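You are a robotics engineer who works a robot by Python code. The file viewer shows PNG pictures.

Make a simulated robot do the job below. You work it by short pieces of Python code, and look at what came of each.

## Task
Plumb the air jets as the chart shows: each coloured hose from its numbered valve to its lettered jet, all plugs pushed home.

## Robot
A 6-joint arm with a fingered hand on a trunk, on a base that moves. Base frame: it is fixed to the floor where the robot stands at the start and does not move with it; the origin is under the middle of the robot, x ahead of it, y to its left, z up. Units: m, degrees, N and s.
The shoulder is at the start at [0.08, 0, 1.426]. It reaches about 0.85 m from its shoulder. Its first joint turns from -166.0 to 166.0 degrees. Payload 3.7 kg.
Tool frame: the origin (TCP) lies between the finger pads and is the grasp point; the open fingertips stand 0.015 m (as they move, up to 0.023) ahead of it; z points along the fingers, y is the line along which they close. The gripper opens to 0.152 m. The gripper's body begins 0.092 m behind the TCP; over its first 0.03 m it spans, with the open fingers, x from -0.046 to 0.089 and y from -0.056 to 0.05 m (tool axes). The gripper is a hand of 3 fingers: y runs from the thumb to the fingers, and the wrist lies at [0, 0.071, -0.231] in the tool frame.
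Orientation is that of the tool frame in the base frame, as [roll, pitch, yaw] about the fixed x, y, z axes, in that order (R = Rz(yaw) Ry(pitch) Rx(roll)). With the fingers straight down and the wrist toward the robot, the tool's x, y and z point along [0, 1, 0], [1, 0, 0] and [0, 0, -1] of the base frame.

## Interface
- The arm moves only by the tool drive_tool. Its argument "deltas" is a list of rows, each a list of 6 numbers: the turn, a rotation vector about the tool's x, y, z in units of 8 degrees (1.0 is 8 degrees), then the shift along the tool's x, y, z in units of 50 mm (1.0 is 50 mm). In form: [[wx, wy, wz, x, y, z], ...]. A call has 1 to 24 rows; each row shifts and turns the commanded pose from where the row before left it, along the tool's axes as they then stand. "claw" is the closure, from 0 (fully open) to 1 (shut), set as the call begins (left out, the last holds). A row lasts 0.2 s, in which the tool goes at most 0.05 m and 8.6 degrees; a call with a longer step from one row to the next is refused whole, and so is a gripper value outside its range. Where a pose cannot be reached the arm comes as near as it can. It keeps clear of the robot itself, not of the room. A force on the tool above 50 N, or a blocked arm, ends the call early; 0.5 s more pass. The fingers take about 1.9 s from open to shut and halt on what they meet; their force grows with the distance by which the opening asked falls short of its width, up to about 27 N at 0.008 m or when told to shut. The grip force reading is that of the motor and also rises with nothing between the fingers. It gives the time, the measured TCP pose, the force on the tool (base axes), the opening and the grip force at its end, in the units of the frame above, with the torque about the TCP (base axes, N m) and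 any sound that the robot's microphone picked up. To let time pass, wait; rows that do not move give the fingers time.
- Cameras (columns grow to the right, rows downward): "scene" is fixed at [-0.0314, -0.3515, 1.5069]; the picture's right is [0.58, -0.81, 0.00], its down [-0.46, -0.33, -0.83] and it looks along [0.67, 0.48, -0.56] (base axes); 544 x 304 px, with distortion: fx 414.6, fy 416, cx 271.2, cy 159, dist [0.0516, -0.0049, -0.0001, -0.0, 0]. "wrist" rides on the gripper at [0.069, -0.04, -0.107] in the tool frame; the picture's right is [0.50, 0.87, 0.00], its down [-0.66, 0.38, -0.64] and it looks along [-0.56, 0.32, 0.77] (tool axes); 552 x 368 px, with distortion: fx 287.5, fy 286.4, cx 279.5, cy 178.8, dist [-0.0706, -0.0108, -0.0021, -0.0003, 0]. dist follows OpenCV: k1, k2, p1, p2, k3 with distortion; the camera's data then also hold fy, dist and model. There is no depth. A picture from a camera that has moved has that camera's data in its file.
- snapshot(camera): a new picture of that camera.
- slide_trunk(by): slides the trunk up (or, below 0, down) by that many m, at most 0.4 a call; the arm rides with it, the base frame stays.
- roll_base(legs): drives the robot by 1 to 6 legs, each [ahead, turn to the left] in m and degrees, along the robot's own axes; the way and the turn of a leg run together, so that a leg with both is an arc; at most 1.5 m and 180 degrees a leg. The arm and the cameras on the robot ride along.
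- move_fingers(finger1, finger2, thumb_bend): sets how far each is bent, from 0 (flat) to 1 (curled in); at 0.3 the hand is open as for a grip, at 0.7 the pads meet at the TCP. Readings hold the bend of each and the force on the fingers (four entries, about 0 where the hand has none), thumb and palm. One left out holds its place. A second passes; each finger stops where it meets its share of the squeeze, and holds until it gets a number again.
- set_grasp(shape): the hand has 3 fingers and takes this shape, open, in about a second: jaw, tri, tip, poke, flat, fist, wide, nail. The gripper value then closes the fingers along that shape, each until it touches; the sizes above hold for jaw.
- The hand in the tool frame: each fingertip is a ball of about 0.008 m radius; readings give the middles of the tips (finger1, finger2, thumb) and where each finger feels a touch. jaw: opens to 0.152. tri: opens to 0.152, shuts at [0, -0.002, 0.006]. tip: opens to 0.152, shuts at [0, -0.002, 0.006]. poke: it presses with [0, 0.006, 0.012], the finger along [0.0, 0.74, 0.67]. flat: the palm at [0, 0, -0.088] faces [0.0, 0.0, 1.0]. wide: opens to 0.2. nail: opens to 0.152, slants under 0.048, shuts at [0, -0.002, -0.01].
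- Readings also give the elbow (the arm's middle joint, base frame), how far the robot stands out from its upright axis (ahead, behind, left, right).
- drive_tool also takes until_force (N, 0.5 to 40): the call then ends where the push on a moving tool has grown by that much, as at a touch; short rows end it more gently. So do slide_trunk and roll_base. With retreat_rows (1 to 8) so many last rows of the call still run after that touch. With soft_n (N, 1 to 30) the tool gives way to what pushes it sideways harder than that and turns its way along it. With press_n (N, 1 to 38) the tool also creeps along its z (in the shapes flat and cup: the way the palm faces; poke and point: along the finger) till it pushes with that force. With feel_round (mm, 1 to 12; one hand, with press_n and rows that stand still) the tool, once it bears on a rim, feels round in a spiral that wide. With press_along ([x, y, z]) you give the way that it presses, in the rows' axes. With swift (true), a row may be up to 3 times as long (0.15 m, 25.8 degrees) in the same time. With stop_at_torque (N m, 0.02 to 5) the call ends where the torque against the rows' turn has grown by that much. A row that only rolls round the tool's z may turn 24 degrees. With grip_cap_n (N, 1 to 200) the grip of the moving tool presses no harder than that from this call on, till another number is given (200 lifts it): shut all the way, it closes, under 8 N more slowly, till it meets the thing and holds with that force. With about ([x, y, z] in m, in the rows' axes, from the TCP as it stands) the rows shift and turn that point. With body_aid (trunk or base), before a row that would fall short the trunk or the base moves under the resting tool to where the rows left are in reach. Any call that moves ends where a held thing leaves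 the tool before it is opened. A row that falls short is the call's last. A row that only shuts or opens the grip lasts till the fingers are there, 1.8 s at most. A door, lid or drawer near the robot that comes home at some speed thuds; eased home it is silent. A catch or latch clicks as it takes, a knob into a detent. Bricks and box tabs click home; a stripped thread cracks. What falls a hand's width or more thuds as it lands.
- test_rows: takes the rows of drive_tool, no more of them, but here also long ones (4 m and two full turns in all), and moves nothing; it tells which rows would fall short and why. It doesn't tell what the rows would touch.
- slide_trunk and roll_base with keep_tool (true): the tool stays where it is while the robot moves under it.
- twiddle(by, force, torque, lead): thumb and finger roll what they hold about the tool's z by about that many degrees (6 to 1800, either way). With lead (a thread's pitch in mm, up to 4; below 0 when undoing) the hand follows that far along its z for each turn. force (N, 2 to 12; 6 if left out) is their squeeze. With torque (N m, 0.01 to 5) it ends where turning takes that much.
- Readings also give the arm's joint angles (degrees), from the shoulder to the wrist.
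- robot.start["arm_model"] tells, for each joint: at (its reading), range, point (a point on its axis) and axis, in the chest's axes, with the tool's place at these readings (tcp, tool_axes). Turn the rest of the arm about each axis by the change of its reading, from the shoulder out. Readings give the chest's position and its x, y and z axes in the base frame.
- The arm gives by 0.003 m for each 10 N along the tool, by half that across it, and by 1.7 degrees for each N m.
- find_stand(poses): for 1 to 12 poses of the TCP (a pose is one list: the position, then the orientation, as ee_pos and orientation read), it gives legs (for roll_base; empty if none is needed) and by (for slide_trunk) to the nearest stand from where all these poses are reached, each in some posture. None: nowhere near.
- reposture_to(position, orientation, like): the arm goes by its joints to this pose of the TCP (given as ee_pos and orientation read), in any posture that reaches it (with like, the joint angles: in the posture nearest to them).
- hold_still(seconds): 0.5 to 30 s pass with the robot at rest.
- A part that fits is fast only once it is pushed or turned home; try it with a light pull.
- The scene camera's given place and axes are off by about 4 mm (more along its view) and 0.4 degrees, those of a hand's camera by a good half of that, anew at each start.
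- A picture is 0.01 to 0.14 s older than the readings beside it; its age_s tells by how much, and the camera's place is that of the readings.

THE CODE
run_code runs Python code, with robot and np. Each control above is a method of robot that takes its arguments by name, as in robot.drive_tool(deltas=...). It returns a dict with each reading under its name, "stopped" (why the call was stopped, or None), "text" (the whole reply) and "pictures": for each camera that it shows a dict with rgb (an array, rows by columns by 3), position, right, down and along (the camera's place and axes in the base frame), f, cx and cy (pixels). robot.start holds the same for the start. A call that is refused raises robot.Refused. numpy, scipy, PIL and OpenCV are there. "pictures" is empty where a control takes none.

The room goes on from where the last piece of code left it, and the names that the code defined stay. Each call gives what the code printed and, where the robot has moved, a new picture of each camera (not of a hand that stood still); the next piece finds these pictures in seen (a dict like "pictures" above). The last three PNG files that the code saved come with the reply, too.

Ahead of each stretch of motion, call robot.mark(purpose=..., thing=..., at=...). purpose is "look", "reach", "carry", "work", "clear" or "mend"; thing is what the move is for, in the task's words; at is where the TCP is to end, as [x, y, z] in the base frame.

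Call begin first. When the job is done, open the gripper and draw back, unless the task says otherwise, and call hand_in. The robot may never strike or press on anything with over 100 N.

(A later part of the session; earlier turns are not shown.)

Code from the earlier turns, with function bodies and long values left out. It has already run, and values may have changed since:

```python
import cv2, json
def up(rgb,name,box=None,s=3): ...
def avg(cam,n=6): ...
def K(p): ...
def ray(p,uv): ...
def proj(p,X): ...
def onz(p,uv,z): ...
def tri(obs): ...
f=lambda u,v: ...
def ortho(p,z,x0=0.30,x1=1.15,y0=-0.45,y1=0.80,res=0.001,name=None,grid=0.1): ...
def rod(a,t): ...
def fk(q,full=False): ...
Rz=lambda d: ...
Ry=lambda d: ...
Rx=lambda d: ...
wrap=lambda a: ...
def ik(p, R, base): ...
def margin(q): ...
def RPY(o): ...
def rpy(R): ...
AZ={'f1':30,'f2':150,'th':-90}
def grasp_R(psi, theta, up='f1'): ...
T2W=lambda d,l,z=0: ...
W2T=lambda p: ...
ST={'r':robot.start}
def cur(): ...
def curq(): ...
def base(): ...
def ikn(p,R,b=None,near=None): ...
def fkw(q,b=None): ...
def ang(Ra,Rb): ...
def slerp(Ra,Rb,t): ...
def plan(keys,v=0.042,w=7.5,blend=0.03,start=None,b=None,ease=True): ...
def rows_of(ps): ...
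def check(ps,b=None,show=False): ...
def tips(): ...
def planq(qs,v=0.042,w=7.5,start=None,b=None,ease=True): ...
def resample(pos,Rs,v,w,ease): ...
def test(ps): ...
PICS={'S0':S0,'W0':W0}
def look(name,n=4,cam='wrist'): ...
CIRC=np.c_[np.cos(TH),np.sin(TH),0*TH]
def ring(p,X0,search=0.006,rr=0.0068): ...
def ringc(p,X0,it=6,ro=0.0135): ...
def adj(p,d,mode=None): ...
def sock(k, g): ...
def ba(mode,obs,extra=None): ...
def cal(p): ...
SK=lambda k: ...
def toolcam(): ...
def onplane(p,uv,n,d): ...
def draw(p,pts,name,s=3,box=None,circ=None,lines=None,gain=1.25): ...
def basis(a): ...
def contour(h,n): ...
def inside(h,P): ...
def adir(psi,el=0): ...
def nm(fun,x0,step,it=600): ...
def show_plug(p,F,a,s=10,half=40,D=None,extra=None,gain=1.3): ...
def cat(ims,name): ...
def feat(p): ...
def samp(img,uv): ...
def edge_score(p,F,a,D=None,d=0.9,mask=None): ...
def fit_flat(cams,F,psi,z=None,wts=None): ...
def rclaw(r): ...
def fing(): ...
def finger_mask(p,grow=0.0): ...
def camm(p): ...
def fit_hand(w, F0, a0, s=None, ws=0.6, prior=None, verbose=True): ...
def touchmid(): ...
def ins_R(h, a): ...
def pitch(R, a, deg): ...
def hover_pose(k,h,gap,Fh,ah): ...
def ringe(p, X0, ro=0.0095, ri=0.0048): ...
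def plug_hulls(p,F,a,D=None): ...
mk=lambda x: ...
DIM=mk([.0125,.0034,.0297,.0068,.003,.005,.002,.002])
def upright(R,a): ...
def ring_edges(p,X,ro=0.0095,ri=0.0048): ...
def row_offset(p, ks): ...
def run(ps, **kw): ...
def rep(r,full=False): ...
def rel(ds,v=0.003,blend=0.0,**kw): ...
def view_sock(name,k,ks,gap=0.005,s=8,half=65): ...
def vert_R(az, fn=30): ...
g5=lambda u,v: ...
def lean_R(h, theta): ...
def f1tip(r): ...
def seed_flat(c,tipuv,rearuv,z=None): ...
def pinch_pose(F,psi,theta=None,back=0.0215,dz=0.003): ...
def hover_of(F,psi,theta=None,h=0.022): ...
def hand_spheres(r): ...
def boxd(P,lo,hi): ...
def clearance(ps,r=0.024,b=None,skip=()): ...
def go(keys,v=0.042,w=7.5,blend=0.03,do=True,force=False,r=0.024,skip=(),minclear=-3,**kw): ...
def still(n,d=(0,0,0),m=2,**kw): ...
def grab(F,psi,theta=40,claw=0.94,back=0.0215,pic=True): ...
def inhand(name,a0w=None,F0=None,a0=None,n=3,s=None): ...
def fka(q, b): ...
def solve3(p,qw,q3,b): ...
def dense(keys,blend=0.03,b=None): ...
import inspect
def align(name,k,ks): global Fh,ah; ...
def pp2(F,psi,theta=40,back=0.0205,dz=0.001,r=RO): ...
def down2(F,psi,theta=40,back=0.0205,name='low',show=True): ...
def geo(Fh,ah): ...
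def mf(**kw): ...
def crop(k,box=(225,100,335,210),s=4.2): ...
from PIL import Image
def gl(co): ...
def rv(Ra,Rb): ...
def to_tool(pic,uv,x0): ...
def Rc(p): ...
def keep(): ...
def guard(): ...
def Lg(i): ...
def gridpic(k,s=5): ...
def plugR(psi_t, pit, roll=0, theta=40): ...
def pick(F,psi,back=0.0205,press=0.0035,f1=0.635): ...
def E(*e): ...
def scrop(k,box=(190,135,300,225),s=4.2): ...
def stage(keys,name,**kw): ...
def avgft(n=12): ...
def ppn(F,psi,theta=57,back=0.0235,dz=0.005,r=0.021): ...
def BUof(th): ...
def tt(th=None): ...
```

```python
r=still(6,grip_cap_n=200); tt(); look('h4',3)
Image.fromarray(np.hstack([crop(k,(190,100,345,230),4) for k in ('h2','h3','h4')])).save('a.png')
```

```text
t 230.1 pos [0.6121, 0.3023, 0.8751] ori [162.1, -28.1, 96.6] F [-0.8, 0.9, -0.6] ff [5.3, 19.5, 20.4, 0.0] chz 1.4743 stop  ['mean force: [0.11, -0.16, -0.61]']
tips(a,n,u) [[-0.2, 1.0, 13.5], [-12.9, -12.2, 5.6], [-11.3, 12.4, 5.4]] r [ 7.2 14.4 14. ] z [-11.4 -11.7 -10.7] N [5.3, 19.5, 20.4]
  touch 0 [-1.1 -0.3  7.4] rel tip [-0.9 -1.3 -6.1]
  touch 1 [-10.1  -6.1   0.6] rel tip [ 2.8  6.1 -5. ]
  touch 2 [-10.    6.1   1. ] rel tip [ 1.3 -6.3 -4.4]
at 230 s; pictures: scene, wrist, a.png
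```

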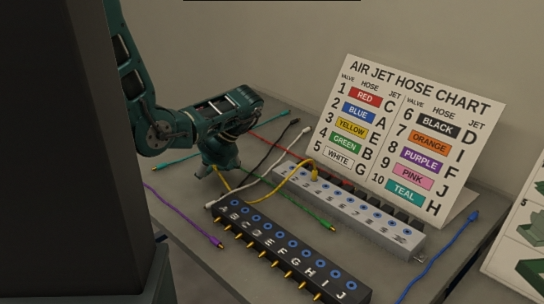

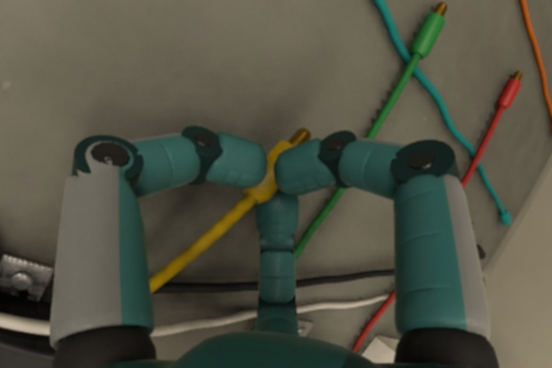

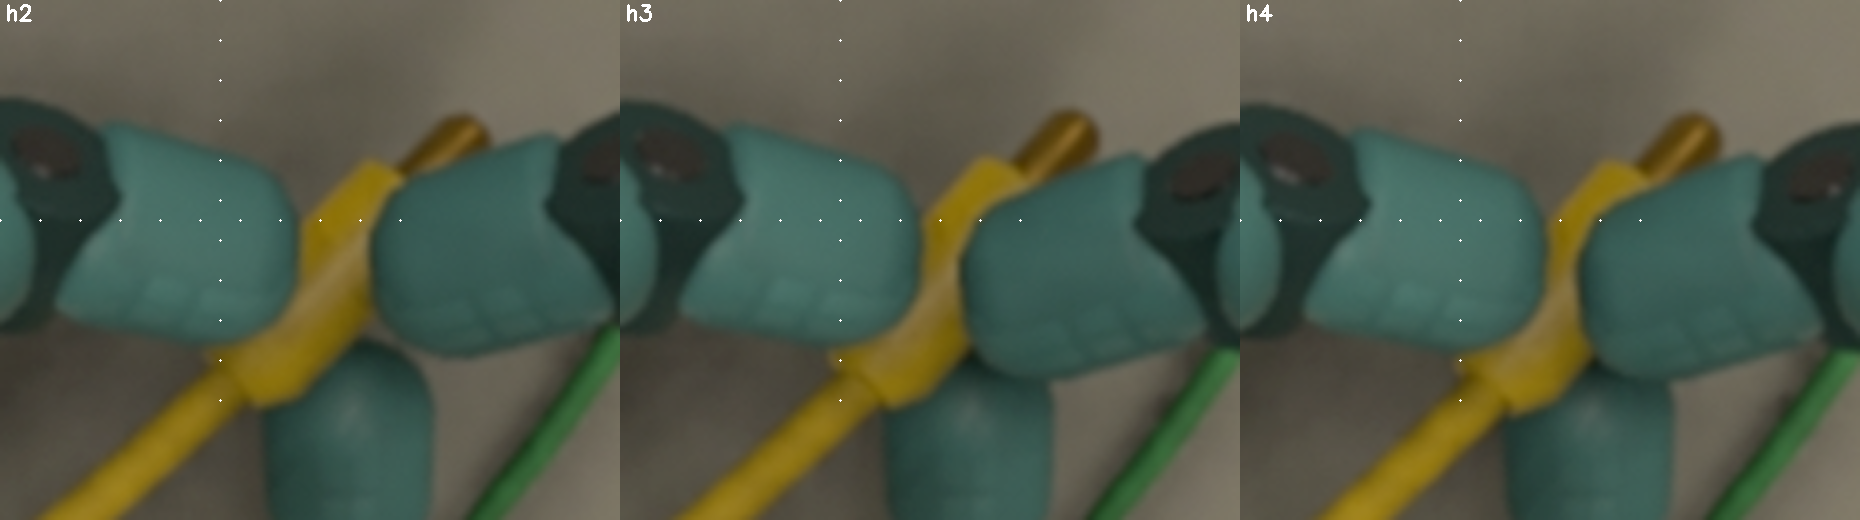

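```python
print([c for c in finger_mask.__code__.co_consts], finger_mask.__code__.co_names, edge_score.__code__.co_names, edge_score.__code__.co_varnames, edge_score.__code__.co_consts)
c=camm(PICS['h4']); print(c['mask'].dtype,c['mask'].shape,c['mask'].mean(),np.unique(c['mask']))
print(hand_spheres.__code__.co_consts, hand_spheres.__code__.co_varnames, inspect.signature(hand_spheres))
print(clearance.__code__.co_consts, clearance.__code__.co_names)
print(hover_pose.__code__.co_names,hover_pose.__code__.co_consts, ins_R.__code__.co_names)
im=c['rgb'].copy(); im[c['mask']>0]//=2; cat([cv2.resize(im,None,fx=2,fy=2)],'a.png')
```

```text
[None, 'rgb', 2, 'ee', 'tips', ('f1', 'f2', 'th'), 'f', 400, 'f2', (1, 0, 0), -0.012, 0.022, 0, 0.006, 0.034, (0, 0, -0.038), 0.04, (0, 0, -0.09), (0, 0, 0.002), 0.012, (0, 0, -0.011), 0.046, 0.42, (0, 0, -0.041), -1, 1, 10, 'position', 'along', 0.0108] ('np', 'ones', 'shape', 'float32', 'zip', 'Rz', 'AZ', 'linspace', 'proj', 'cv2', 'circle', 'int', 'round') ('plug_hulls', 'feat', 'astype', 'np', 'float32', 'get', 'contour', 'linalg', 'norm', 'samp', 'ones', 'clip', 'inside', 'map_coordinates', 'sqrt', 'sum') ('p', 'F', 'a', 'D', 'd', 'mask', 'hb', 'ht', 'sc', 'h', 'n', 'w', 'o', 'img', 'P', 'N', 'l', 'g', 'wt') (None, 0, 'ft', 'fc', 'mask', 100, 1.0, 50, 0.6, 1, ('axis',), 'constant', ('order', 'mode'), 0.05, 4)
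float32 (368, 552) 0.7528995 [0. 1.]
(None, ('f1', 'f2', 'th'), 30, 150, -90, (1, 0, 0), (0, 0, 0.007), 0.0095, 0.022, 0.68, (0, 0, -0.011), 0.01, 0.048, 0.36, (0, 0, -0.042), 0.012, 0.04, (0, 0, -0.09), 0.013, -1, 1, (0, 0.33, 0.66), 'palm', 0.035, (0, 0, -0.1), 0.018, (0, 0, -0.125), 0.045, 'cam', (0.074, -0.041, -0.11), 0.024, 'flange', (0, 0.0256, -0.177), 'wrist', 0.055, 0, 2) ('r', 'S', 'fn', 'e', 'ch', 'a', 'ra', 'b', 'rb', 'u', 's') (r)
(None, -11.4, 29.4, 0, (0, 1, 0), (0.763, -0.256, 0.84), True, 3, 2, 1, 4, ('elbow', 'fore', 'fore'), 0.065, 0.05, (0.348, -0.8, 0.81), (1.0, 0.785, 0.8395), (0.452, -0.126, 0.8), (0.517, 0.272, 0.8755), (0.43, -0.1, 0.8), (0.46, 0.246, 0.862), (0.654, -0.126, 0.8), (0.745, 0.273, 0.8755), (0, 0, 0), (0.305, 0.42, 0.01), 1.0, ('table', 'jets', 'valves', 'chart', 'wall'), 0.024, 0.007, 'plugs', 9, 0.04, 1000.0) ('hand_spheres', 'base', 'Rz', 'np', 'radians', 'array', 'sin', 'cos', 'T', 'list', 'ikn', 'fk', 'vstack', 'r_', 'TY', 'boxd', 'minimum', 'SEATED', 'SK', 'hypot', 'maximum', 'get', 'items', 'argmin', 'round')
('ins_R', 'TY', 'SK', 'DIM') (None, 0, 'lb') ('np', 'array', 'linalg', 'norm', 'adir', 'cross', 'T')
at 230 s; pictures: a.png
```

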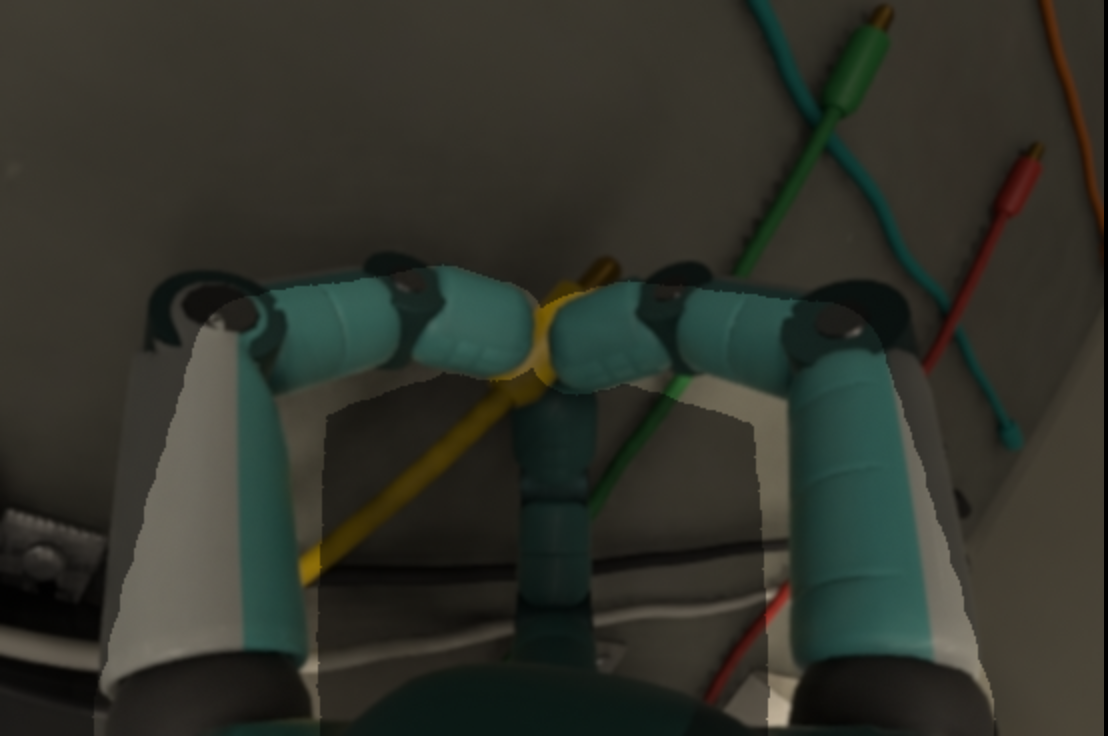

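```python
def cap(pic,uv,az,side):
    c=cal(pic); pe,Re=pic['ee']; Q=Rz(az).T; o_=Q@Re.T@(np.array(c['position'])-pe); d_=ray(c,uv); d_=np.array(d_).ravel(); d_=Q@Re.T@d_
    t=(side-o_[1])/d_[1]; x=o_+t*d_; return np.round(x[[0,2]]*1e3,1)
print('h4 thumb PIP,DIP',cap(PICS['h4'],(108,153),-90,0.0105),cap(PICS['h4'],(203,142),-90,0.008),'f1',cap(PICS['h4'],(420,161),30,-0.0105),cap(PICS['h4'],(334,147),30,-0.008))
print('W61 thumb',cap(PICS['W61'],(94,152),-90,0.0105),cap(PICS['W61'],(187,132),-90,0.008),'f1',cap(PICS['W61'],(455,154),30,-0.0105),cap(PICS['W61'],(366,131),30,-0.008))
print('N1 thumb',cap(PICS['N1'],(89,151),-90,0.0105),cap(PICS['N1'],(181,128),-90,0.008))
```

```text
h4 thumb PIP,DIP [ 59.3 -43.7] [ 35.8 -16.7] f1 [ 54.  -43.8] [ 30.8 -16.3]
W61 thumb [ 62.4 -45.4] [ 42.5 -15. ] f1 [ 62.6 -46.4] [ 43.9 -15.3]
N1 thumb [ 63.6 -45.7] [ 45.1 -14.2]
at 230 s; pictures: none, as the robot has not moved
```

```python
o=hand_spheres(0.015); print(type(o),len(o),[type(x) for x in o][:3]); print(o[0] if isinstance(o,list) else [np.array(x).shape for x in o]); 
print(o[-5:] if isinstance(o,list) else [list(x[-6:]) for x in o])
def finger_mask(p):
    m=np.ones(p['rgb'].shape[:2],np.float32)
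    if p['f']>400: return m
    pe,Re=p['ee']
    for t,fn in zip(np.array(p['tips']),('f1','f2','th')):
        e=Rz(AZ[fn])@np.array([1.,0,0]); r_=t@e
        if t[2]<-0.004: ch=[t-e*0.0005,t+e*0.0215+[0,0,-0.005],e*(r_*0.55+0.051)+[0,0,-0.0445],e*0.042+[0,0,-0.09]]
        else: ch=[t,t+e*0.010+[0,0,-0.016],e*(r_*0.45+0.040)+[0,0,-0.045],e*0.042+[0,0,-0.09]]
        rr=[0.0090,0.0102,0.012,0.013]
        if fn=='f2': continue
        for i in range(3):
            for u in np.linspace(0,1,10):
                X=pe+Re@(ch[i]+(ch[i+1]-ch[i])*u); d=(X-p['position'])@p['along']; c=np.array(proj(p,X)).ravel()
                if d>0.01: cv2.circle(m,(int(round(c[0])),int(round(c[1]))),int(round(p['f']*(rr[i]+(rr[i+1]-rr[i])*u)/d)),0,-1)
    return m
keep()
c,Fh,ah=inhand('h5',F0=BUof(57).T@np.array([0.0115,0,-0.003]),a0=BUof(48)[0]); geo(Fh,ah)
pe,Re=cur(); im=c['rgb'].copy(); im[c['mask']<1]//=2
cat([show_plug(c,pe+Re@Fh,Re@ah,9,50),cv2.resize(im[90:260,170:400],None,fx=4,fy=4)],'a.png')
```

```text
<class 'tuple'> 3 [<class 'list'>, <class 'numpy.ndarray'>, <class 'numpy.ndarray'>]
[(34,), (34, 3), (34,)]
[['th', 'palm', 'palm', 'cam', 'flange', 'wrist'], [array([ 0.    , -0.0446, -0.0737]), array([ 0.   , -0.035, -0.1  ]), array([ 0.   ,  0.   , -0.125]), array([ 0.074, -0.041, -0.11 ]), array([ 0.    ,  0.0256, -0.177 ]), array([ 0.    ,  0.0706, -0.2306])], [np.float64(0.01266), np.float64(0.018), np.float64(0.045), np.float64(0.024), np.float64(0.04), np.float64(0.055)]]
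Fh [0.0071 0.0044 0.0083] ah [0.659  0.3269 0.6774] back 0.0218 theta 47.4 world [ 0.4196  0.8917 -0.1696]
tips (along,lat,up) mm: [[-14.2, 1.4, 13.7], [-25.9, -10.9, 3.3], [-23.2, 13.6, 4.4]] theta 47.4
at 230 s; pictures: a.png
```

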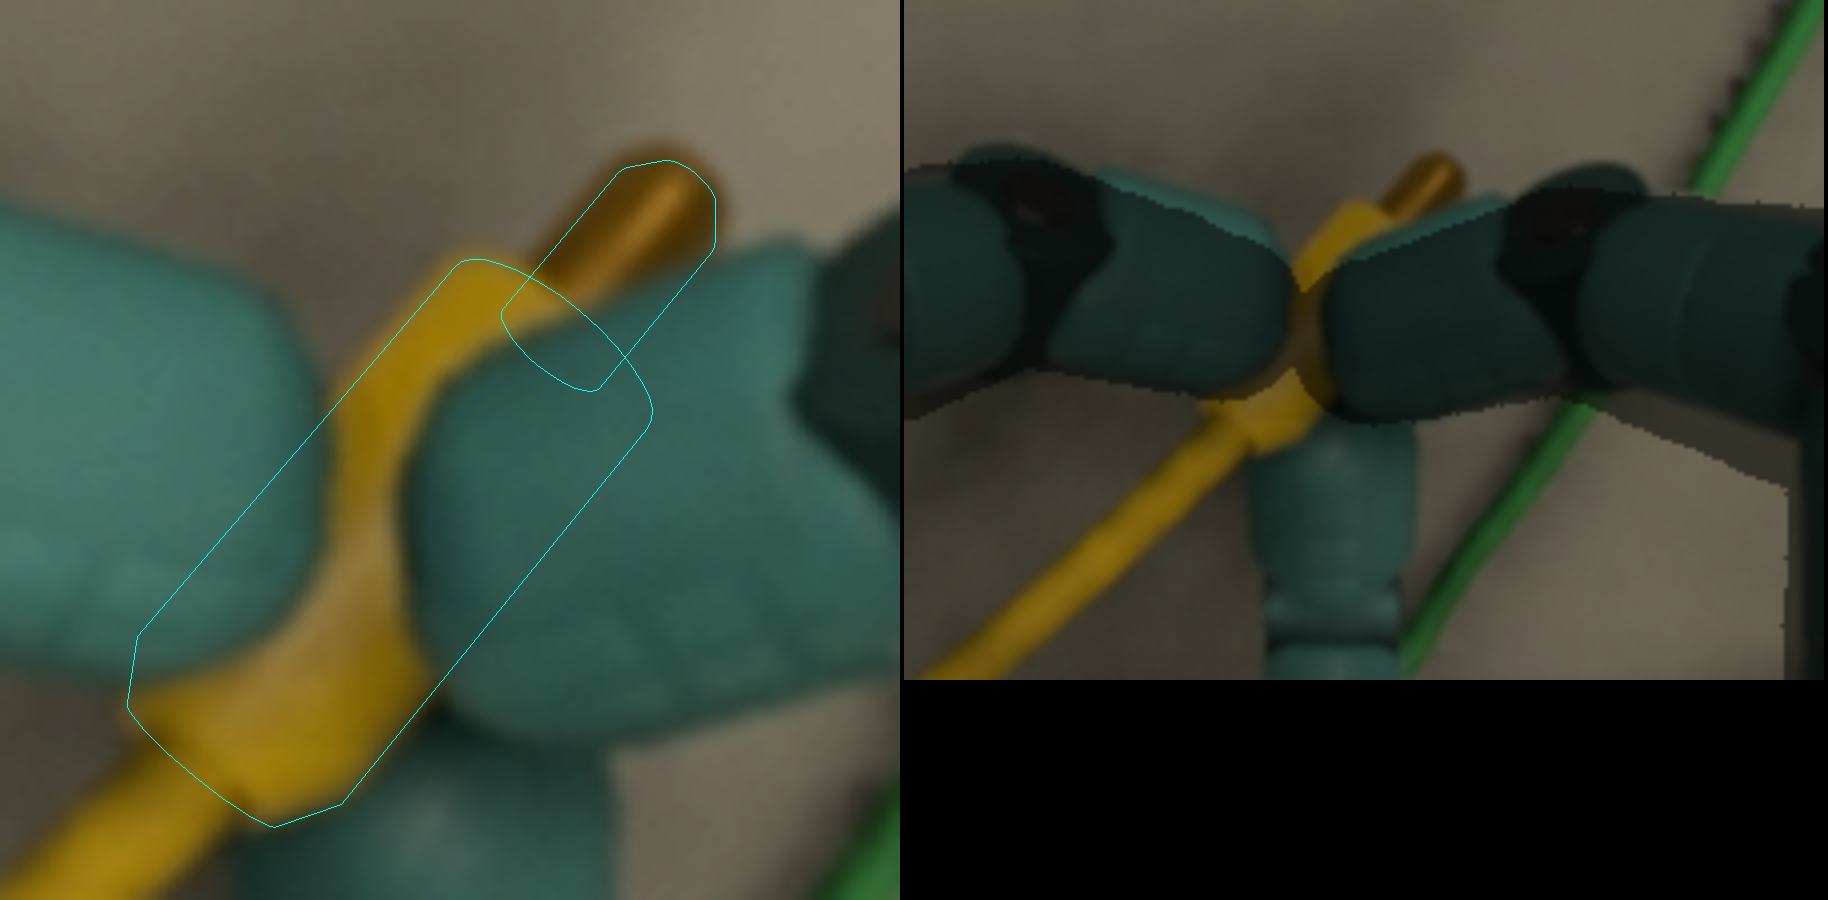

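```python
def finger_mask(p):
    m=np.ones(p['rgb'].shape[:2],np.float32)
    if p['f']>400: return m
    pe,Re=p['ee']
    for t,fn in zip(np.array(p['tips']),('f1','f2','th')):
        if fn=='f2': continue
        e=Rz(AZ[fn])@np.array([1.,0,0]); r_=t@e
        if t[2]<-0.004: ch=[t+e*0.001+[0,0,0.0015],t+e*0.0215+[0,0,-0.002],e*(r_*0.55+0.051)+[0,0,-0.0425],e*0.046+[0,0,-0.09]]
        else: ch=[t,t+e*0.010+[0,0,-0.016],e*(r_*0.45+0.040)+[0,0,-0.045],e*0.042+[0,0,-0.09]]
        rr=[0.0097,0.0115,0.012,0.013]
        for i in range(3):
            for u in np.linspace(0,1,10):
                X=pe+Re@(ch[i]+(ch[i+1]-ch[i])*u); d=(X-p['position'])@p['along']; c=np.array(proj(p,X)).ravel()
                if d>0.01: cv2.circle(m,(int(round(c[0])),int(round(c[1]))),int(round(p['f']*(rr[i]+(rr[i+1]-rr[i])*u)/d)),0,-1)
    return m
_hs=hand_spheres(0.015)
def hand_spheres(r):
    rs=r if np.ndim(r) else (r,r,r); N=[];C=[];Rr=[]
    for fn,r_ in zip(('f1','f2','th'),rs):
        e=Rz(AZ[fn])@np.array([1.,0,0])
        ch=[(e*r_+[0,0,-0.0105],0.009),(e*(r_+0.022)+[0,0,-0.016],0.0095),(e*(0.55*r_+0.051)+[0,0,-0.0445],0.011),(e*0.044+[0,0,-0.09],0.013)]
        for (a_,ra),(b_,rb) in zip(ch[:-1],ch[1:]):
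            for u in (0,0.33,0.66): N.append(fn); C.append(a_+(b_-a_)*u); Rr.append(ra+(rb-ra)*u)
    for n_,c_,r_ in zip(*_hs):
        if n_ not in ('f1','f2','th'): N.append(n_); C.append(c_); Rr.append(r_)
    return N,np.array(C),np.array(Rr)
keep()
RH=(0.0072,0.0145,0.0145)
for h in (120,130,140,150,165,180,195,210):
    p,R=hover_pose('E',h,0.006,Fh,ah); q=ikn(p,R); q2=ikn(SK('E')+[0,0,0.02],lean_R(h,27)); print(h,np.round(q),round(margin(q)),np.round(q2),round(margin(q2)))
print(curq())
```

```text
120 [  37.  -13.   89.  -69. -100.  -28.] 15 [ 50. -11.  98. -57. -94. -56.] 21
130 [ 39. -18.  94. -72. -89. -31.] 26 [ 52. -15. 102. -58. -84. -62.] 31
140 [ 44. -23.  97. -75. -75. -33.] 40 [ 56. -19. 104. -57. -72. -69.] 43
150 [ 55. -27.  99. -81. -55. -36.] 39 [ 62. -22. 106. -55. -58. -78.] 41
165 [ 83. -30. 100. -95. -14. -36.] 36 [  75.  -24.  108.  -40.  -36. -103.] 39
180 [109. -27.  98.  86. -25. 130.] 39 [  90.  -24.  108.    6.  -26. -160.] 12
195 [121. -20.  94.  79. -50. 129.] 43 [102. -20. 105.  42. -39. 156.] 16
210 [123. -11.  88.  76. -67. 127.] 41 [108. -15. 101.  53. -56. 138.] 34
[  41.1    6.1   80.2   22.8 -113.5  -12.8]
at 230 s; pictures: none, as the robot has not moved
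```

```python
p,R=hover_pose('E',145,0.006,Fh,ah)
keys=[(T2W(0.545,0.375,0.93),None),(T2W(0.555,0.19,0.955),None),(p+[0,0,0.02],R),(p,R)]
ps=go(keys,v=0.03,w=6.5,do=False,r=RH)
for p_,R_ in ps[::2]: print(np.round(W2T(p_),3),np.round(R_@ah,2),np.round(ikn(p_,R_)))
```

```text
rows 21 margin 2 maxstep 8 minJ6 66 end [ 49. -26.  98. -78. -66. -34.] | would fall short: row 15, 16, 17, 18, 19, 20 (row 15: the arm would meet the robot's body; short by 0.014 m and 4.0 degrees; another posture of the arm reaches the last pose; with body_aid the robot looks for a place from which the rows are in reach) | {'table': (31, 'th'), 'jets': (9, 'f1')}
[0.555 0.397 0.874] [ 0.42  0.89 -0.17] [  41.    6.   80.   23. -113.  -13.]
[0.552 0.391 0.889] [ 0.41  0.89 -0.18] [  39.    0.   92.   18. -111.  -14.]
[0.548 0.381 0.913] [ 0.4   0.89 -0.22] [  36.   -7.  106.   11. -108.  -16.]
[0.546 0.356 0.932] [ 0.4   0.87 -0.3 ] [  34.  -13.  115.    1. -103.  -18.]
[0.548 0.313 0.938] [ 0.41  0.8  -0.43] [ 34. -17. 119. -11. -98. -21.]
[0.551 0.27  0.944] [ 0.41  0.71 -0.57] [ 34. -20. 120. -22. -92. -25.]
[0.553 0.227 0.95 ] [ 0.4   0.59 -0.7 ] [ 36. -22. 119. -34. -87. -28.]
[0.55  0.186 0.952] [ 0.35  0.44 -0.83] [ 38. -23. 116. -46. -82. -30.]
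[0.532 0.153 0.944] [ 0.25  0.29 -0.92] [ 40. -25. 112. -56. -77. -33.]
[0.513 0.12  0.934] [ 0.12  0.13 -0.98] [ 43. -27. 108. -67. -72. -36.]
[0.496 0.092 0.916] [-0. -0. -1.] [ 49. -26. 101. -77. -66. -37.]
at 230 s; pictures: scene, wrist
```

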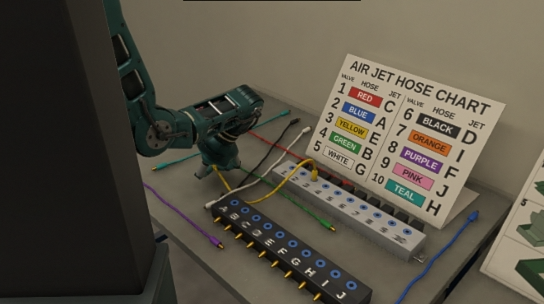

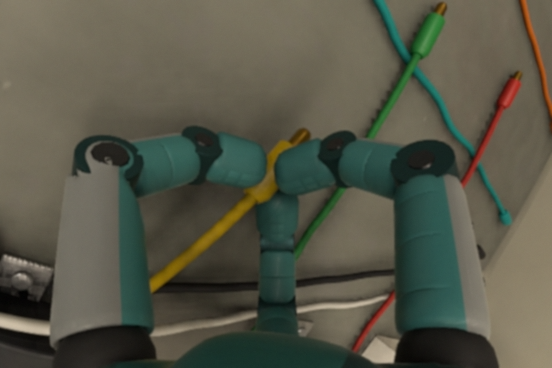

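```python
p,R=hover_pose('E',130,0.006,Fh,ah)
keys=[(T2W(0.548,0.375,0.93),None),(T2W(0.555,0.19,0.955),None),(p+[0,0,0.02],R),(p,R)]
ps=go(keys,v=0.03,w=6.5,do=False,r=RH)
print(min(ikn(p_,R_)[1] for p_,R_ in ps))
```

```text
rows 20 margin 2 maxstep 8 minJ6 89 end [ 39. -18.  94. -72. -89. -31.] | every row is in reach | {'table': (32, 'th'), 'jets': (9, 'f1')}
-19.488453741849582
at 230 s; pictures: scene, wrist
```

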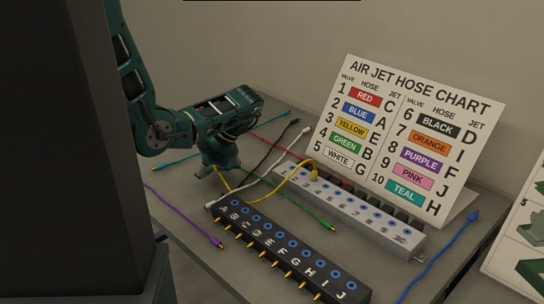

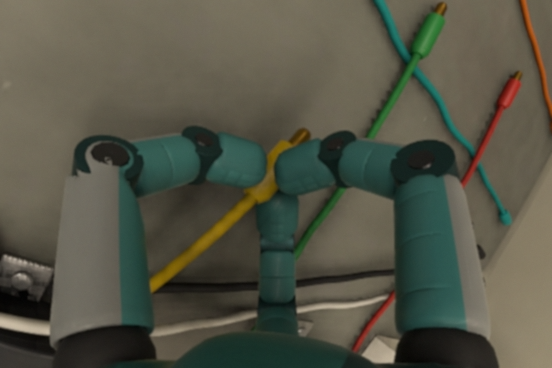

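```python
robot.mark(purpose='carry',thing='yellow hose plug to jet E',at=list(map(float,p)))
r=run(ps); tt()
if r['stopped'] is None: c,X=align('W62','E',['D','E','F','G'])
s=look('s102',4,'scene'); cat([cv2.resize(s['rgb'][120:290,150:400],None,fx=5,fy=5,interpolation=cv2.INTER_CUBIC)],'b.png')
```

```text
t 234.6 pos [0.5017, 0.0104, 0.9059] ori [-154.1, 41.2, 156.6] F [0.2, -0.6, 0.9] ff [5.0, 21.5, 20.8, 0.0] chz 1.4743 stop  []
tips(a,n,u) [[1.5, -0.4, 13.7], [-12.9, -12.2, 5.6], [-11.3, 12.4, 5.4]] r [ 8.8 14.4 14. ] z [-10.7 -11.7 -10.7] N [5.0, 21.5, 20.8]
  touch 0 [0.4 0.3 7.3] rel tip [-1.1  0.7 -6.4]
  touch 1 [-10.1  -6.1   0.9] rel tip [ 2.7  6.1 -4.7]
  touch 2 [-10.2   5.8   1.7] rel tip [ 1.1 -6.7 -3.7]
Fh [0.0059 0.0044 0.0101] ah [0.585  0.3001 0.7535] back 0.0226 theta 41.1 world [ 0.0615 -0.0911 -0.9939]
row off [-0.   0.8  0.7] 0.35 tip rel mm [-0.1 -3.5  5.1]
at 235 s; pictures: scene, wrist, a.png, b.png
```

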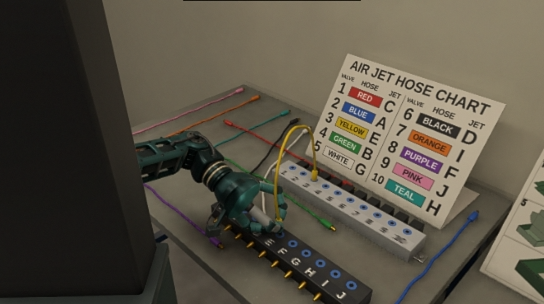

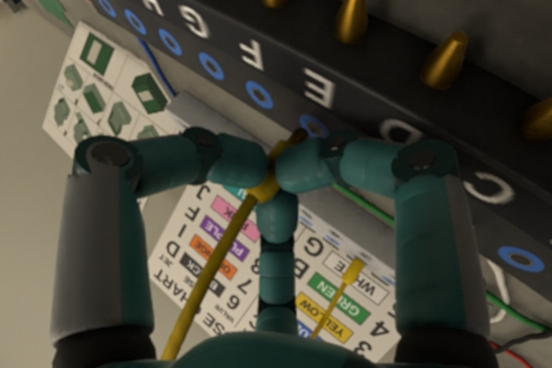

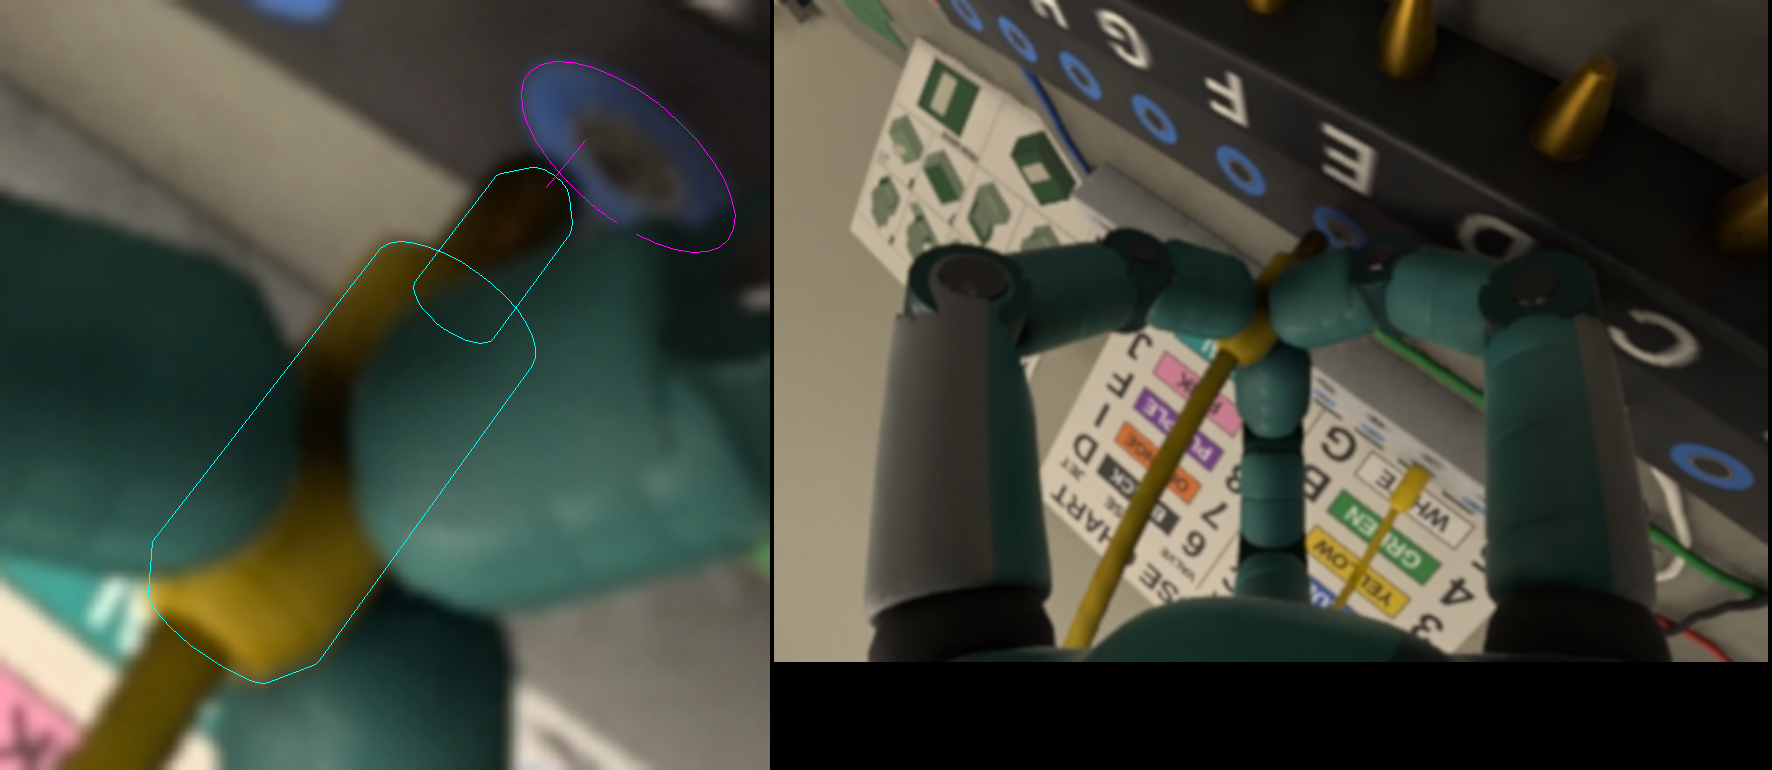

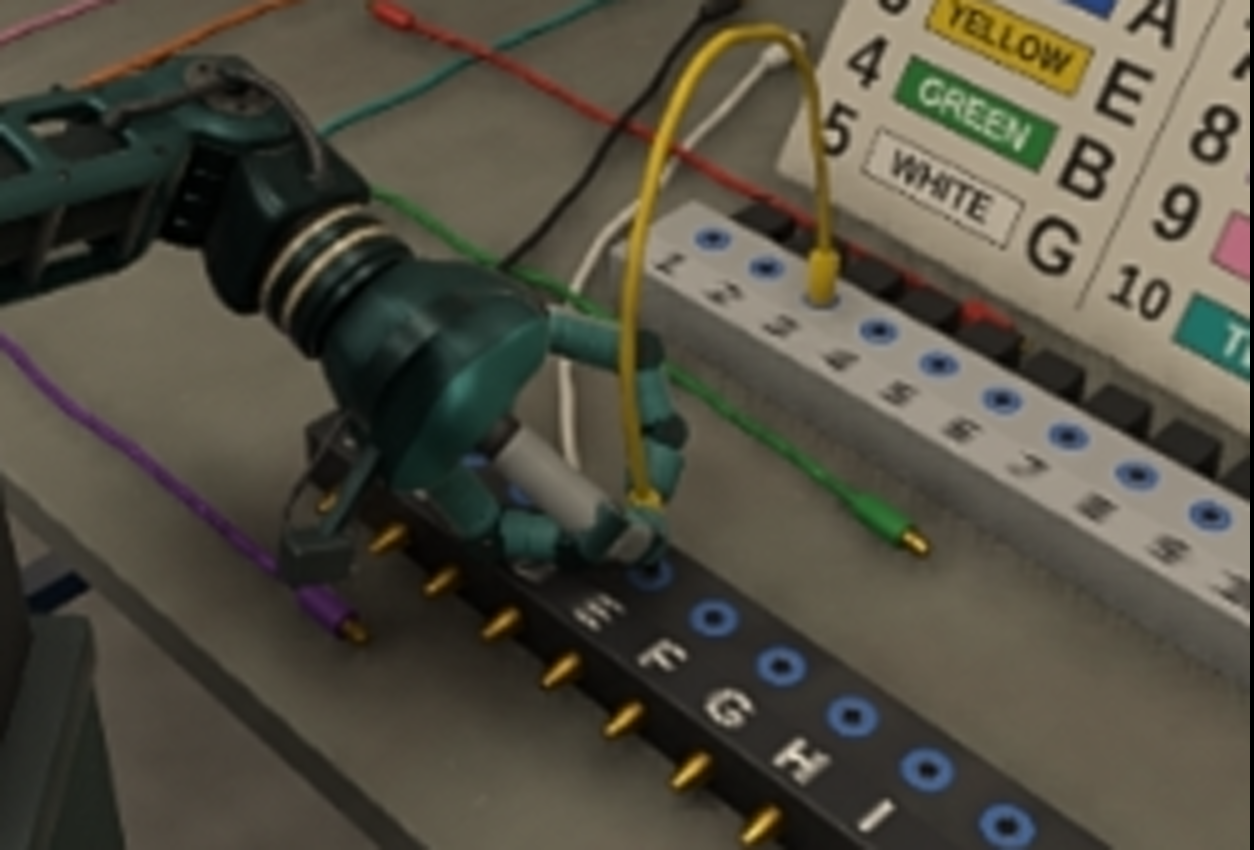

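```python
def corr(X,gap,tilt=True):
    # command change that brings the measured tip over X
    pe,Re=cur(); pc,Rc_=ST['cmd']; Rn_=upright(Re,ah) if tilt else Re
    pn_=X+[0,0,gap]-Rn_@(Fh+ah*DIM['lb'])
    return pc+(pn_-pe),Rn_@Re.T@Rc_
keep()
p,R=corr(X,0.002)
r=go([(p,R)],v=0.004,w=3.5,r=RH,minclear=-6)
c,X=align('W63','E',['D','E','F','G'])
```

```text
rows 2 margin 27 maxstep 5 minJ6 88 end [ 43. -18.  97. -67. -88. -40.] | every row is in reach | {'jets': (10, 'f1')}
t 235.5 pos [0.5024, 0.0125, 0.9037] ori [-158.6, 35.6, 153.7] F [-0.1, 0.2, -0.1] ff [5.3, 21.4, 20.4, 0.0] chz 1.4743 stop  []
Fh [0.0061 0.0044 0.01  ] ah [0.5933 0.2906 0.7507] back 0.0226 theta 41.3 world [-0.0138  0.0031 -0.9999]
row off [-0.8  1.4  0.7] 0.36 tip rel mm [-0.6  0.4  2.6]
at 235 s; pictures: scene, wrist, a.png
```

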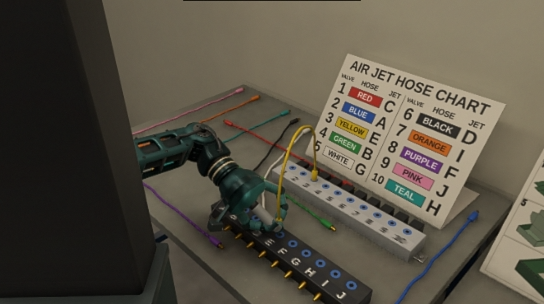

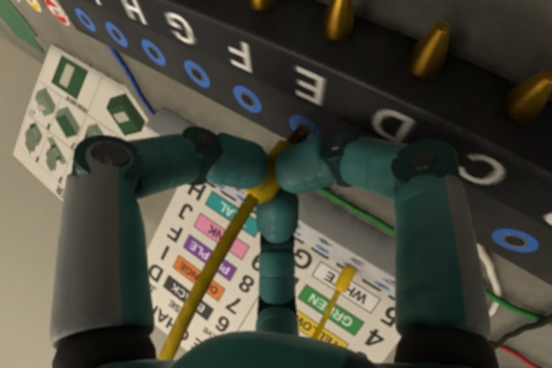

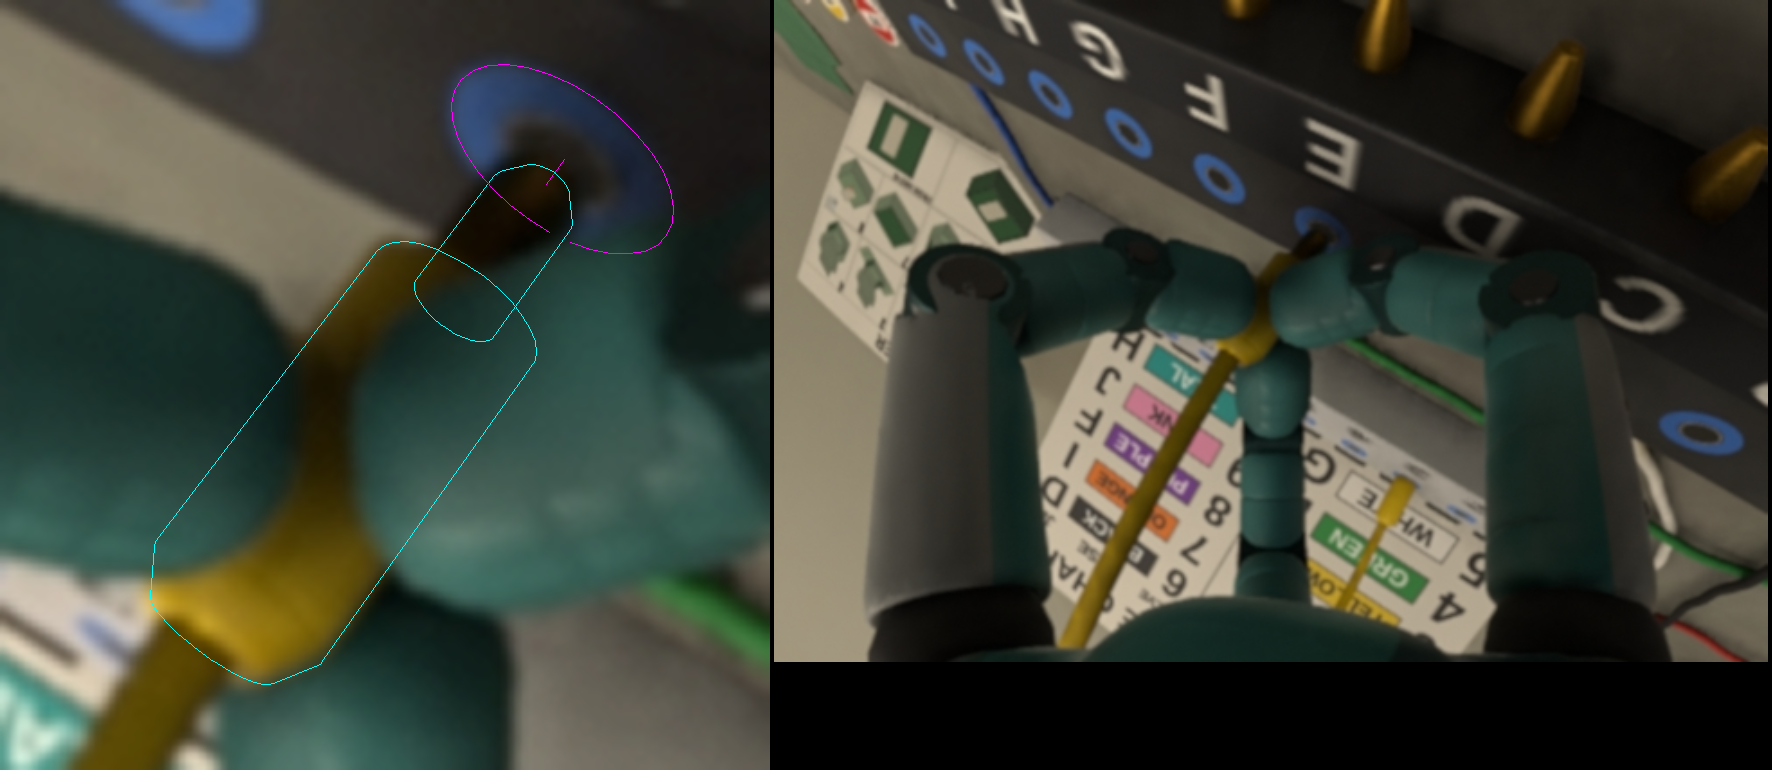

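```python
robot.mark(purpose='work',thing='yellow hose plug into jet E',at=list(map(float,cur()[0]-[0,0,0.015])))
def depth(X):
    pe,Re=cur(); t=pe+Re@(Fh+ah*DIM['lb'])-X; print('tip rel',np.round(t*1e3,1)); return t
keep()
r=rel([(0,0,-0.009)],v=0.002,until_force=4); tt(); depth(X)
c=cal(look('W64',2)); pe,Re=cur()
cat([show_plug(c,pe+Re@Fh,Re@ah,7,55,extra=[X+CIRC*0.0095],gain=1.8),cv2.resize(c['rgb'],None,fx=1.8,fy=1.8)],'a.png')
```

```text
t 236.8 pos [0.5039, 0.012, 0.899] ori [-158.6, 35.8, 153.6] F [1.0, 0.4, -0.4] ff [6.4, 25.0, 24.5, 0.0] chz 1.4743 stop stopped in row 4: the force on the tool changed by as much a []
tips(a,n,u) [[0.9, 0.8, 14.9], [-12.9, -12.2, 5.6], [-11.3, 12.4, 5.4]] r [ 8.9 14.4 14. ] z [-12.  -11.7 -10.7] N [6.4, 25.0, 24.5]
  touch 0 [0.9 0.1 7.5] rel tip [-0.  -0.7 -7.4]
  touch 1 [-10.2  -6.2   0.5] rel tip [ 2.6  6.  -5.1]
  touch 2 [-10.3   6.6   1.2] rel tip [ 1.  -5.8 -4.2]
tip rel [ 1.  -0.1 -2.1]
at 237 s; pictures: scene, wrist, a.png
```

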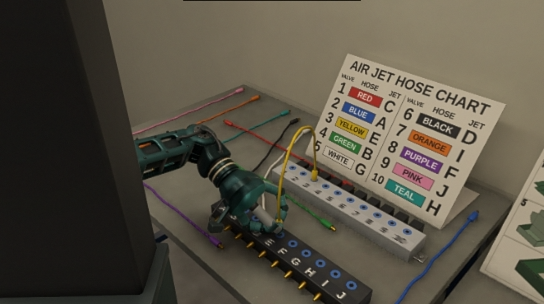

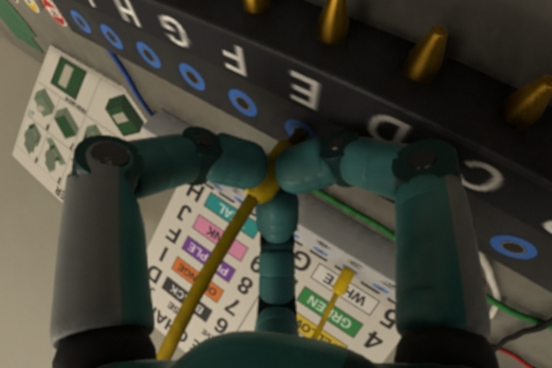

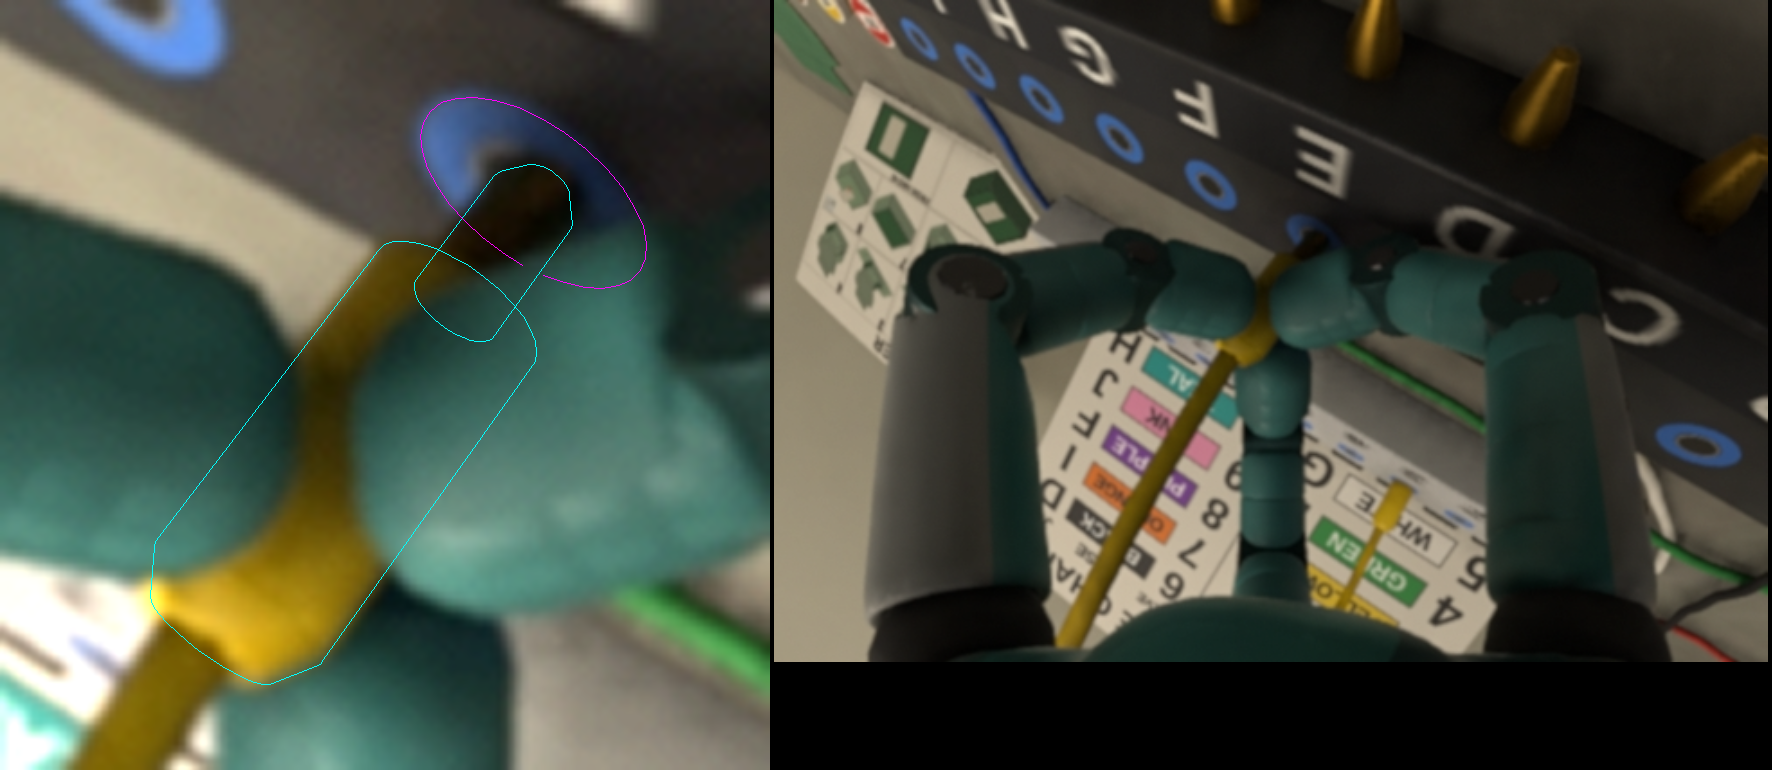

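```python
r=rel([(0,0,-0.005)],v=0.002,until_force=7); tt(); depth(X)
c=cal(look('W65',2)); pe,Re=cur()
cat([show_plug(c,pe+Re@Fh,Re@ah,7,55,extra=[X+CIRC*0.0095],gain=1.8),cv2.resize(c['rgb'],None,fx=1.8,fy=1.8)],'a.png')
```

```text
t 238.1 pos [0.5039, 0.0119, 0.8989] ori [-158.3, 35.9, 153.9] F [-0.5, 0.1, 2.0] ff [10.9, 26.2, 24.9, 0.0] chz 1.4751 stop stopped in row 3: the force on the tool changed by as much a []
tips(a,n,u) [[0.9, 0.8, 14.9], [-12.9, -12.2, 5.6], [-11.3, 12.4, 5.4]] r [ 8.9 14.4 14. ] z [-12.  -11.7 -10.7] N [10.9, 26.2, 24.9]
  touch 0 [0.4 0.2 7.3] rel tip [-0.5 -0.7 -7.6]
  touch 1 [-10.5  -6.2   0.7] rel tip [ 2.3  6.  -4.9]
  touch 2 [-10.    6.1   1.9] rel tip [ 1.2 -6.3 -3.5]
tip rel [ 1.  -0.3 -2.2]
at 238 s; pictures: scene, wrist, a.png
```

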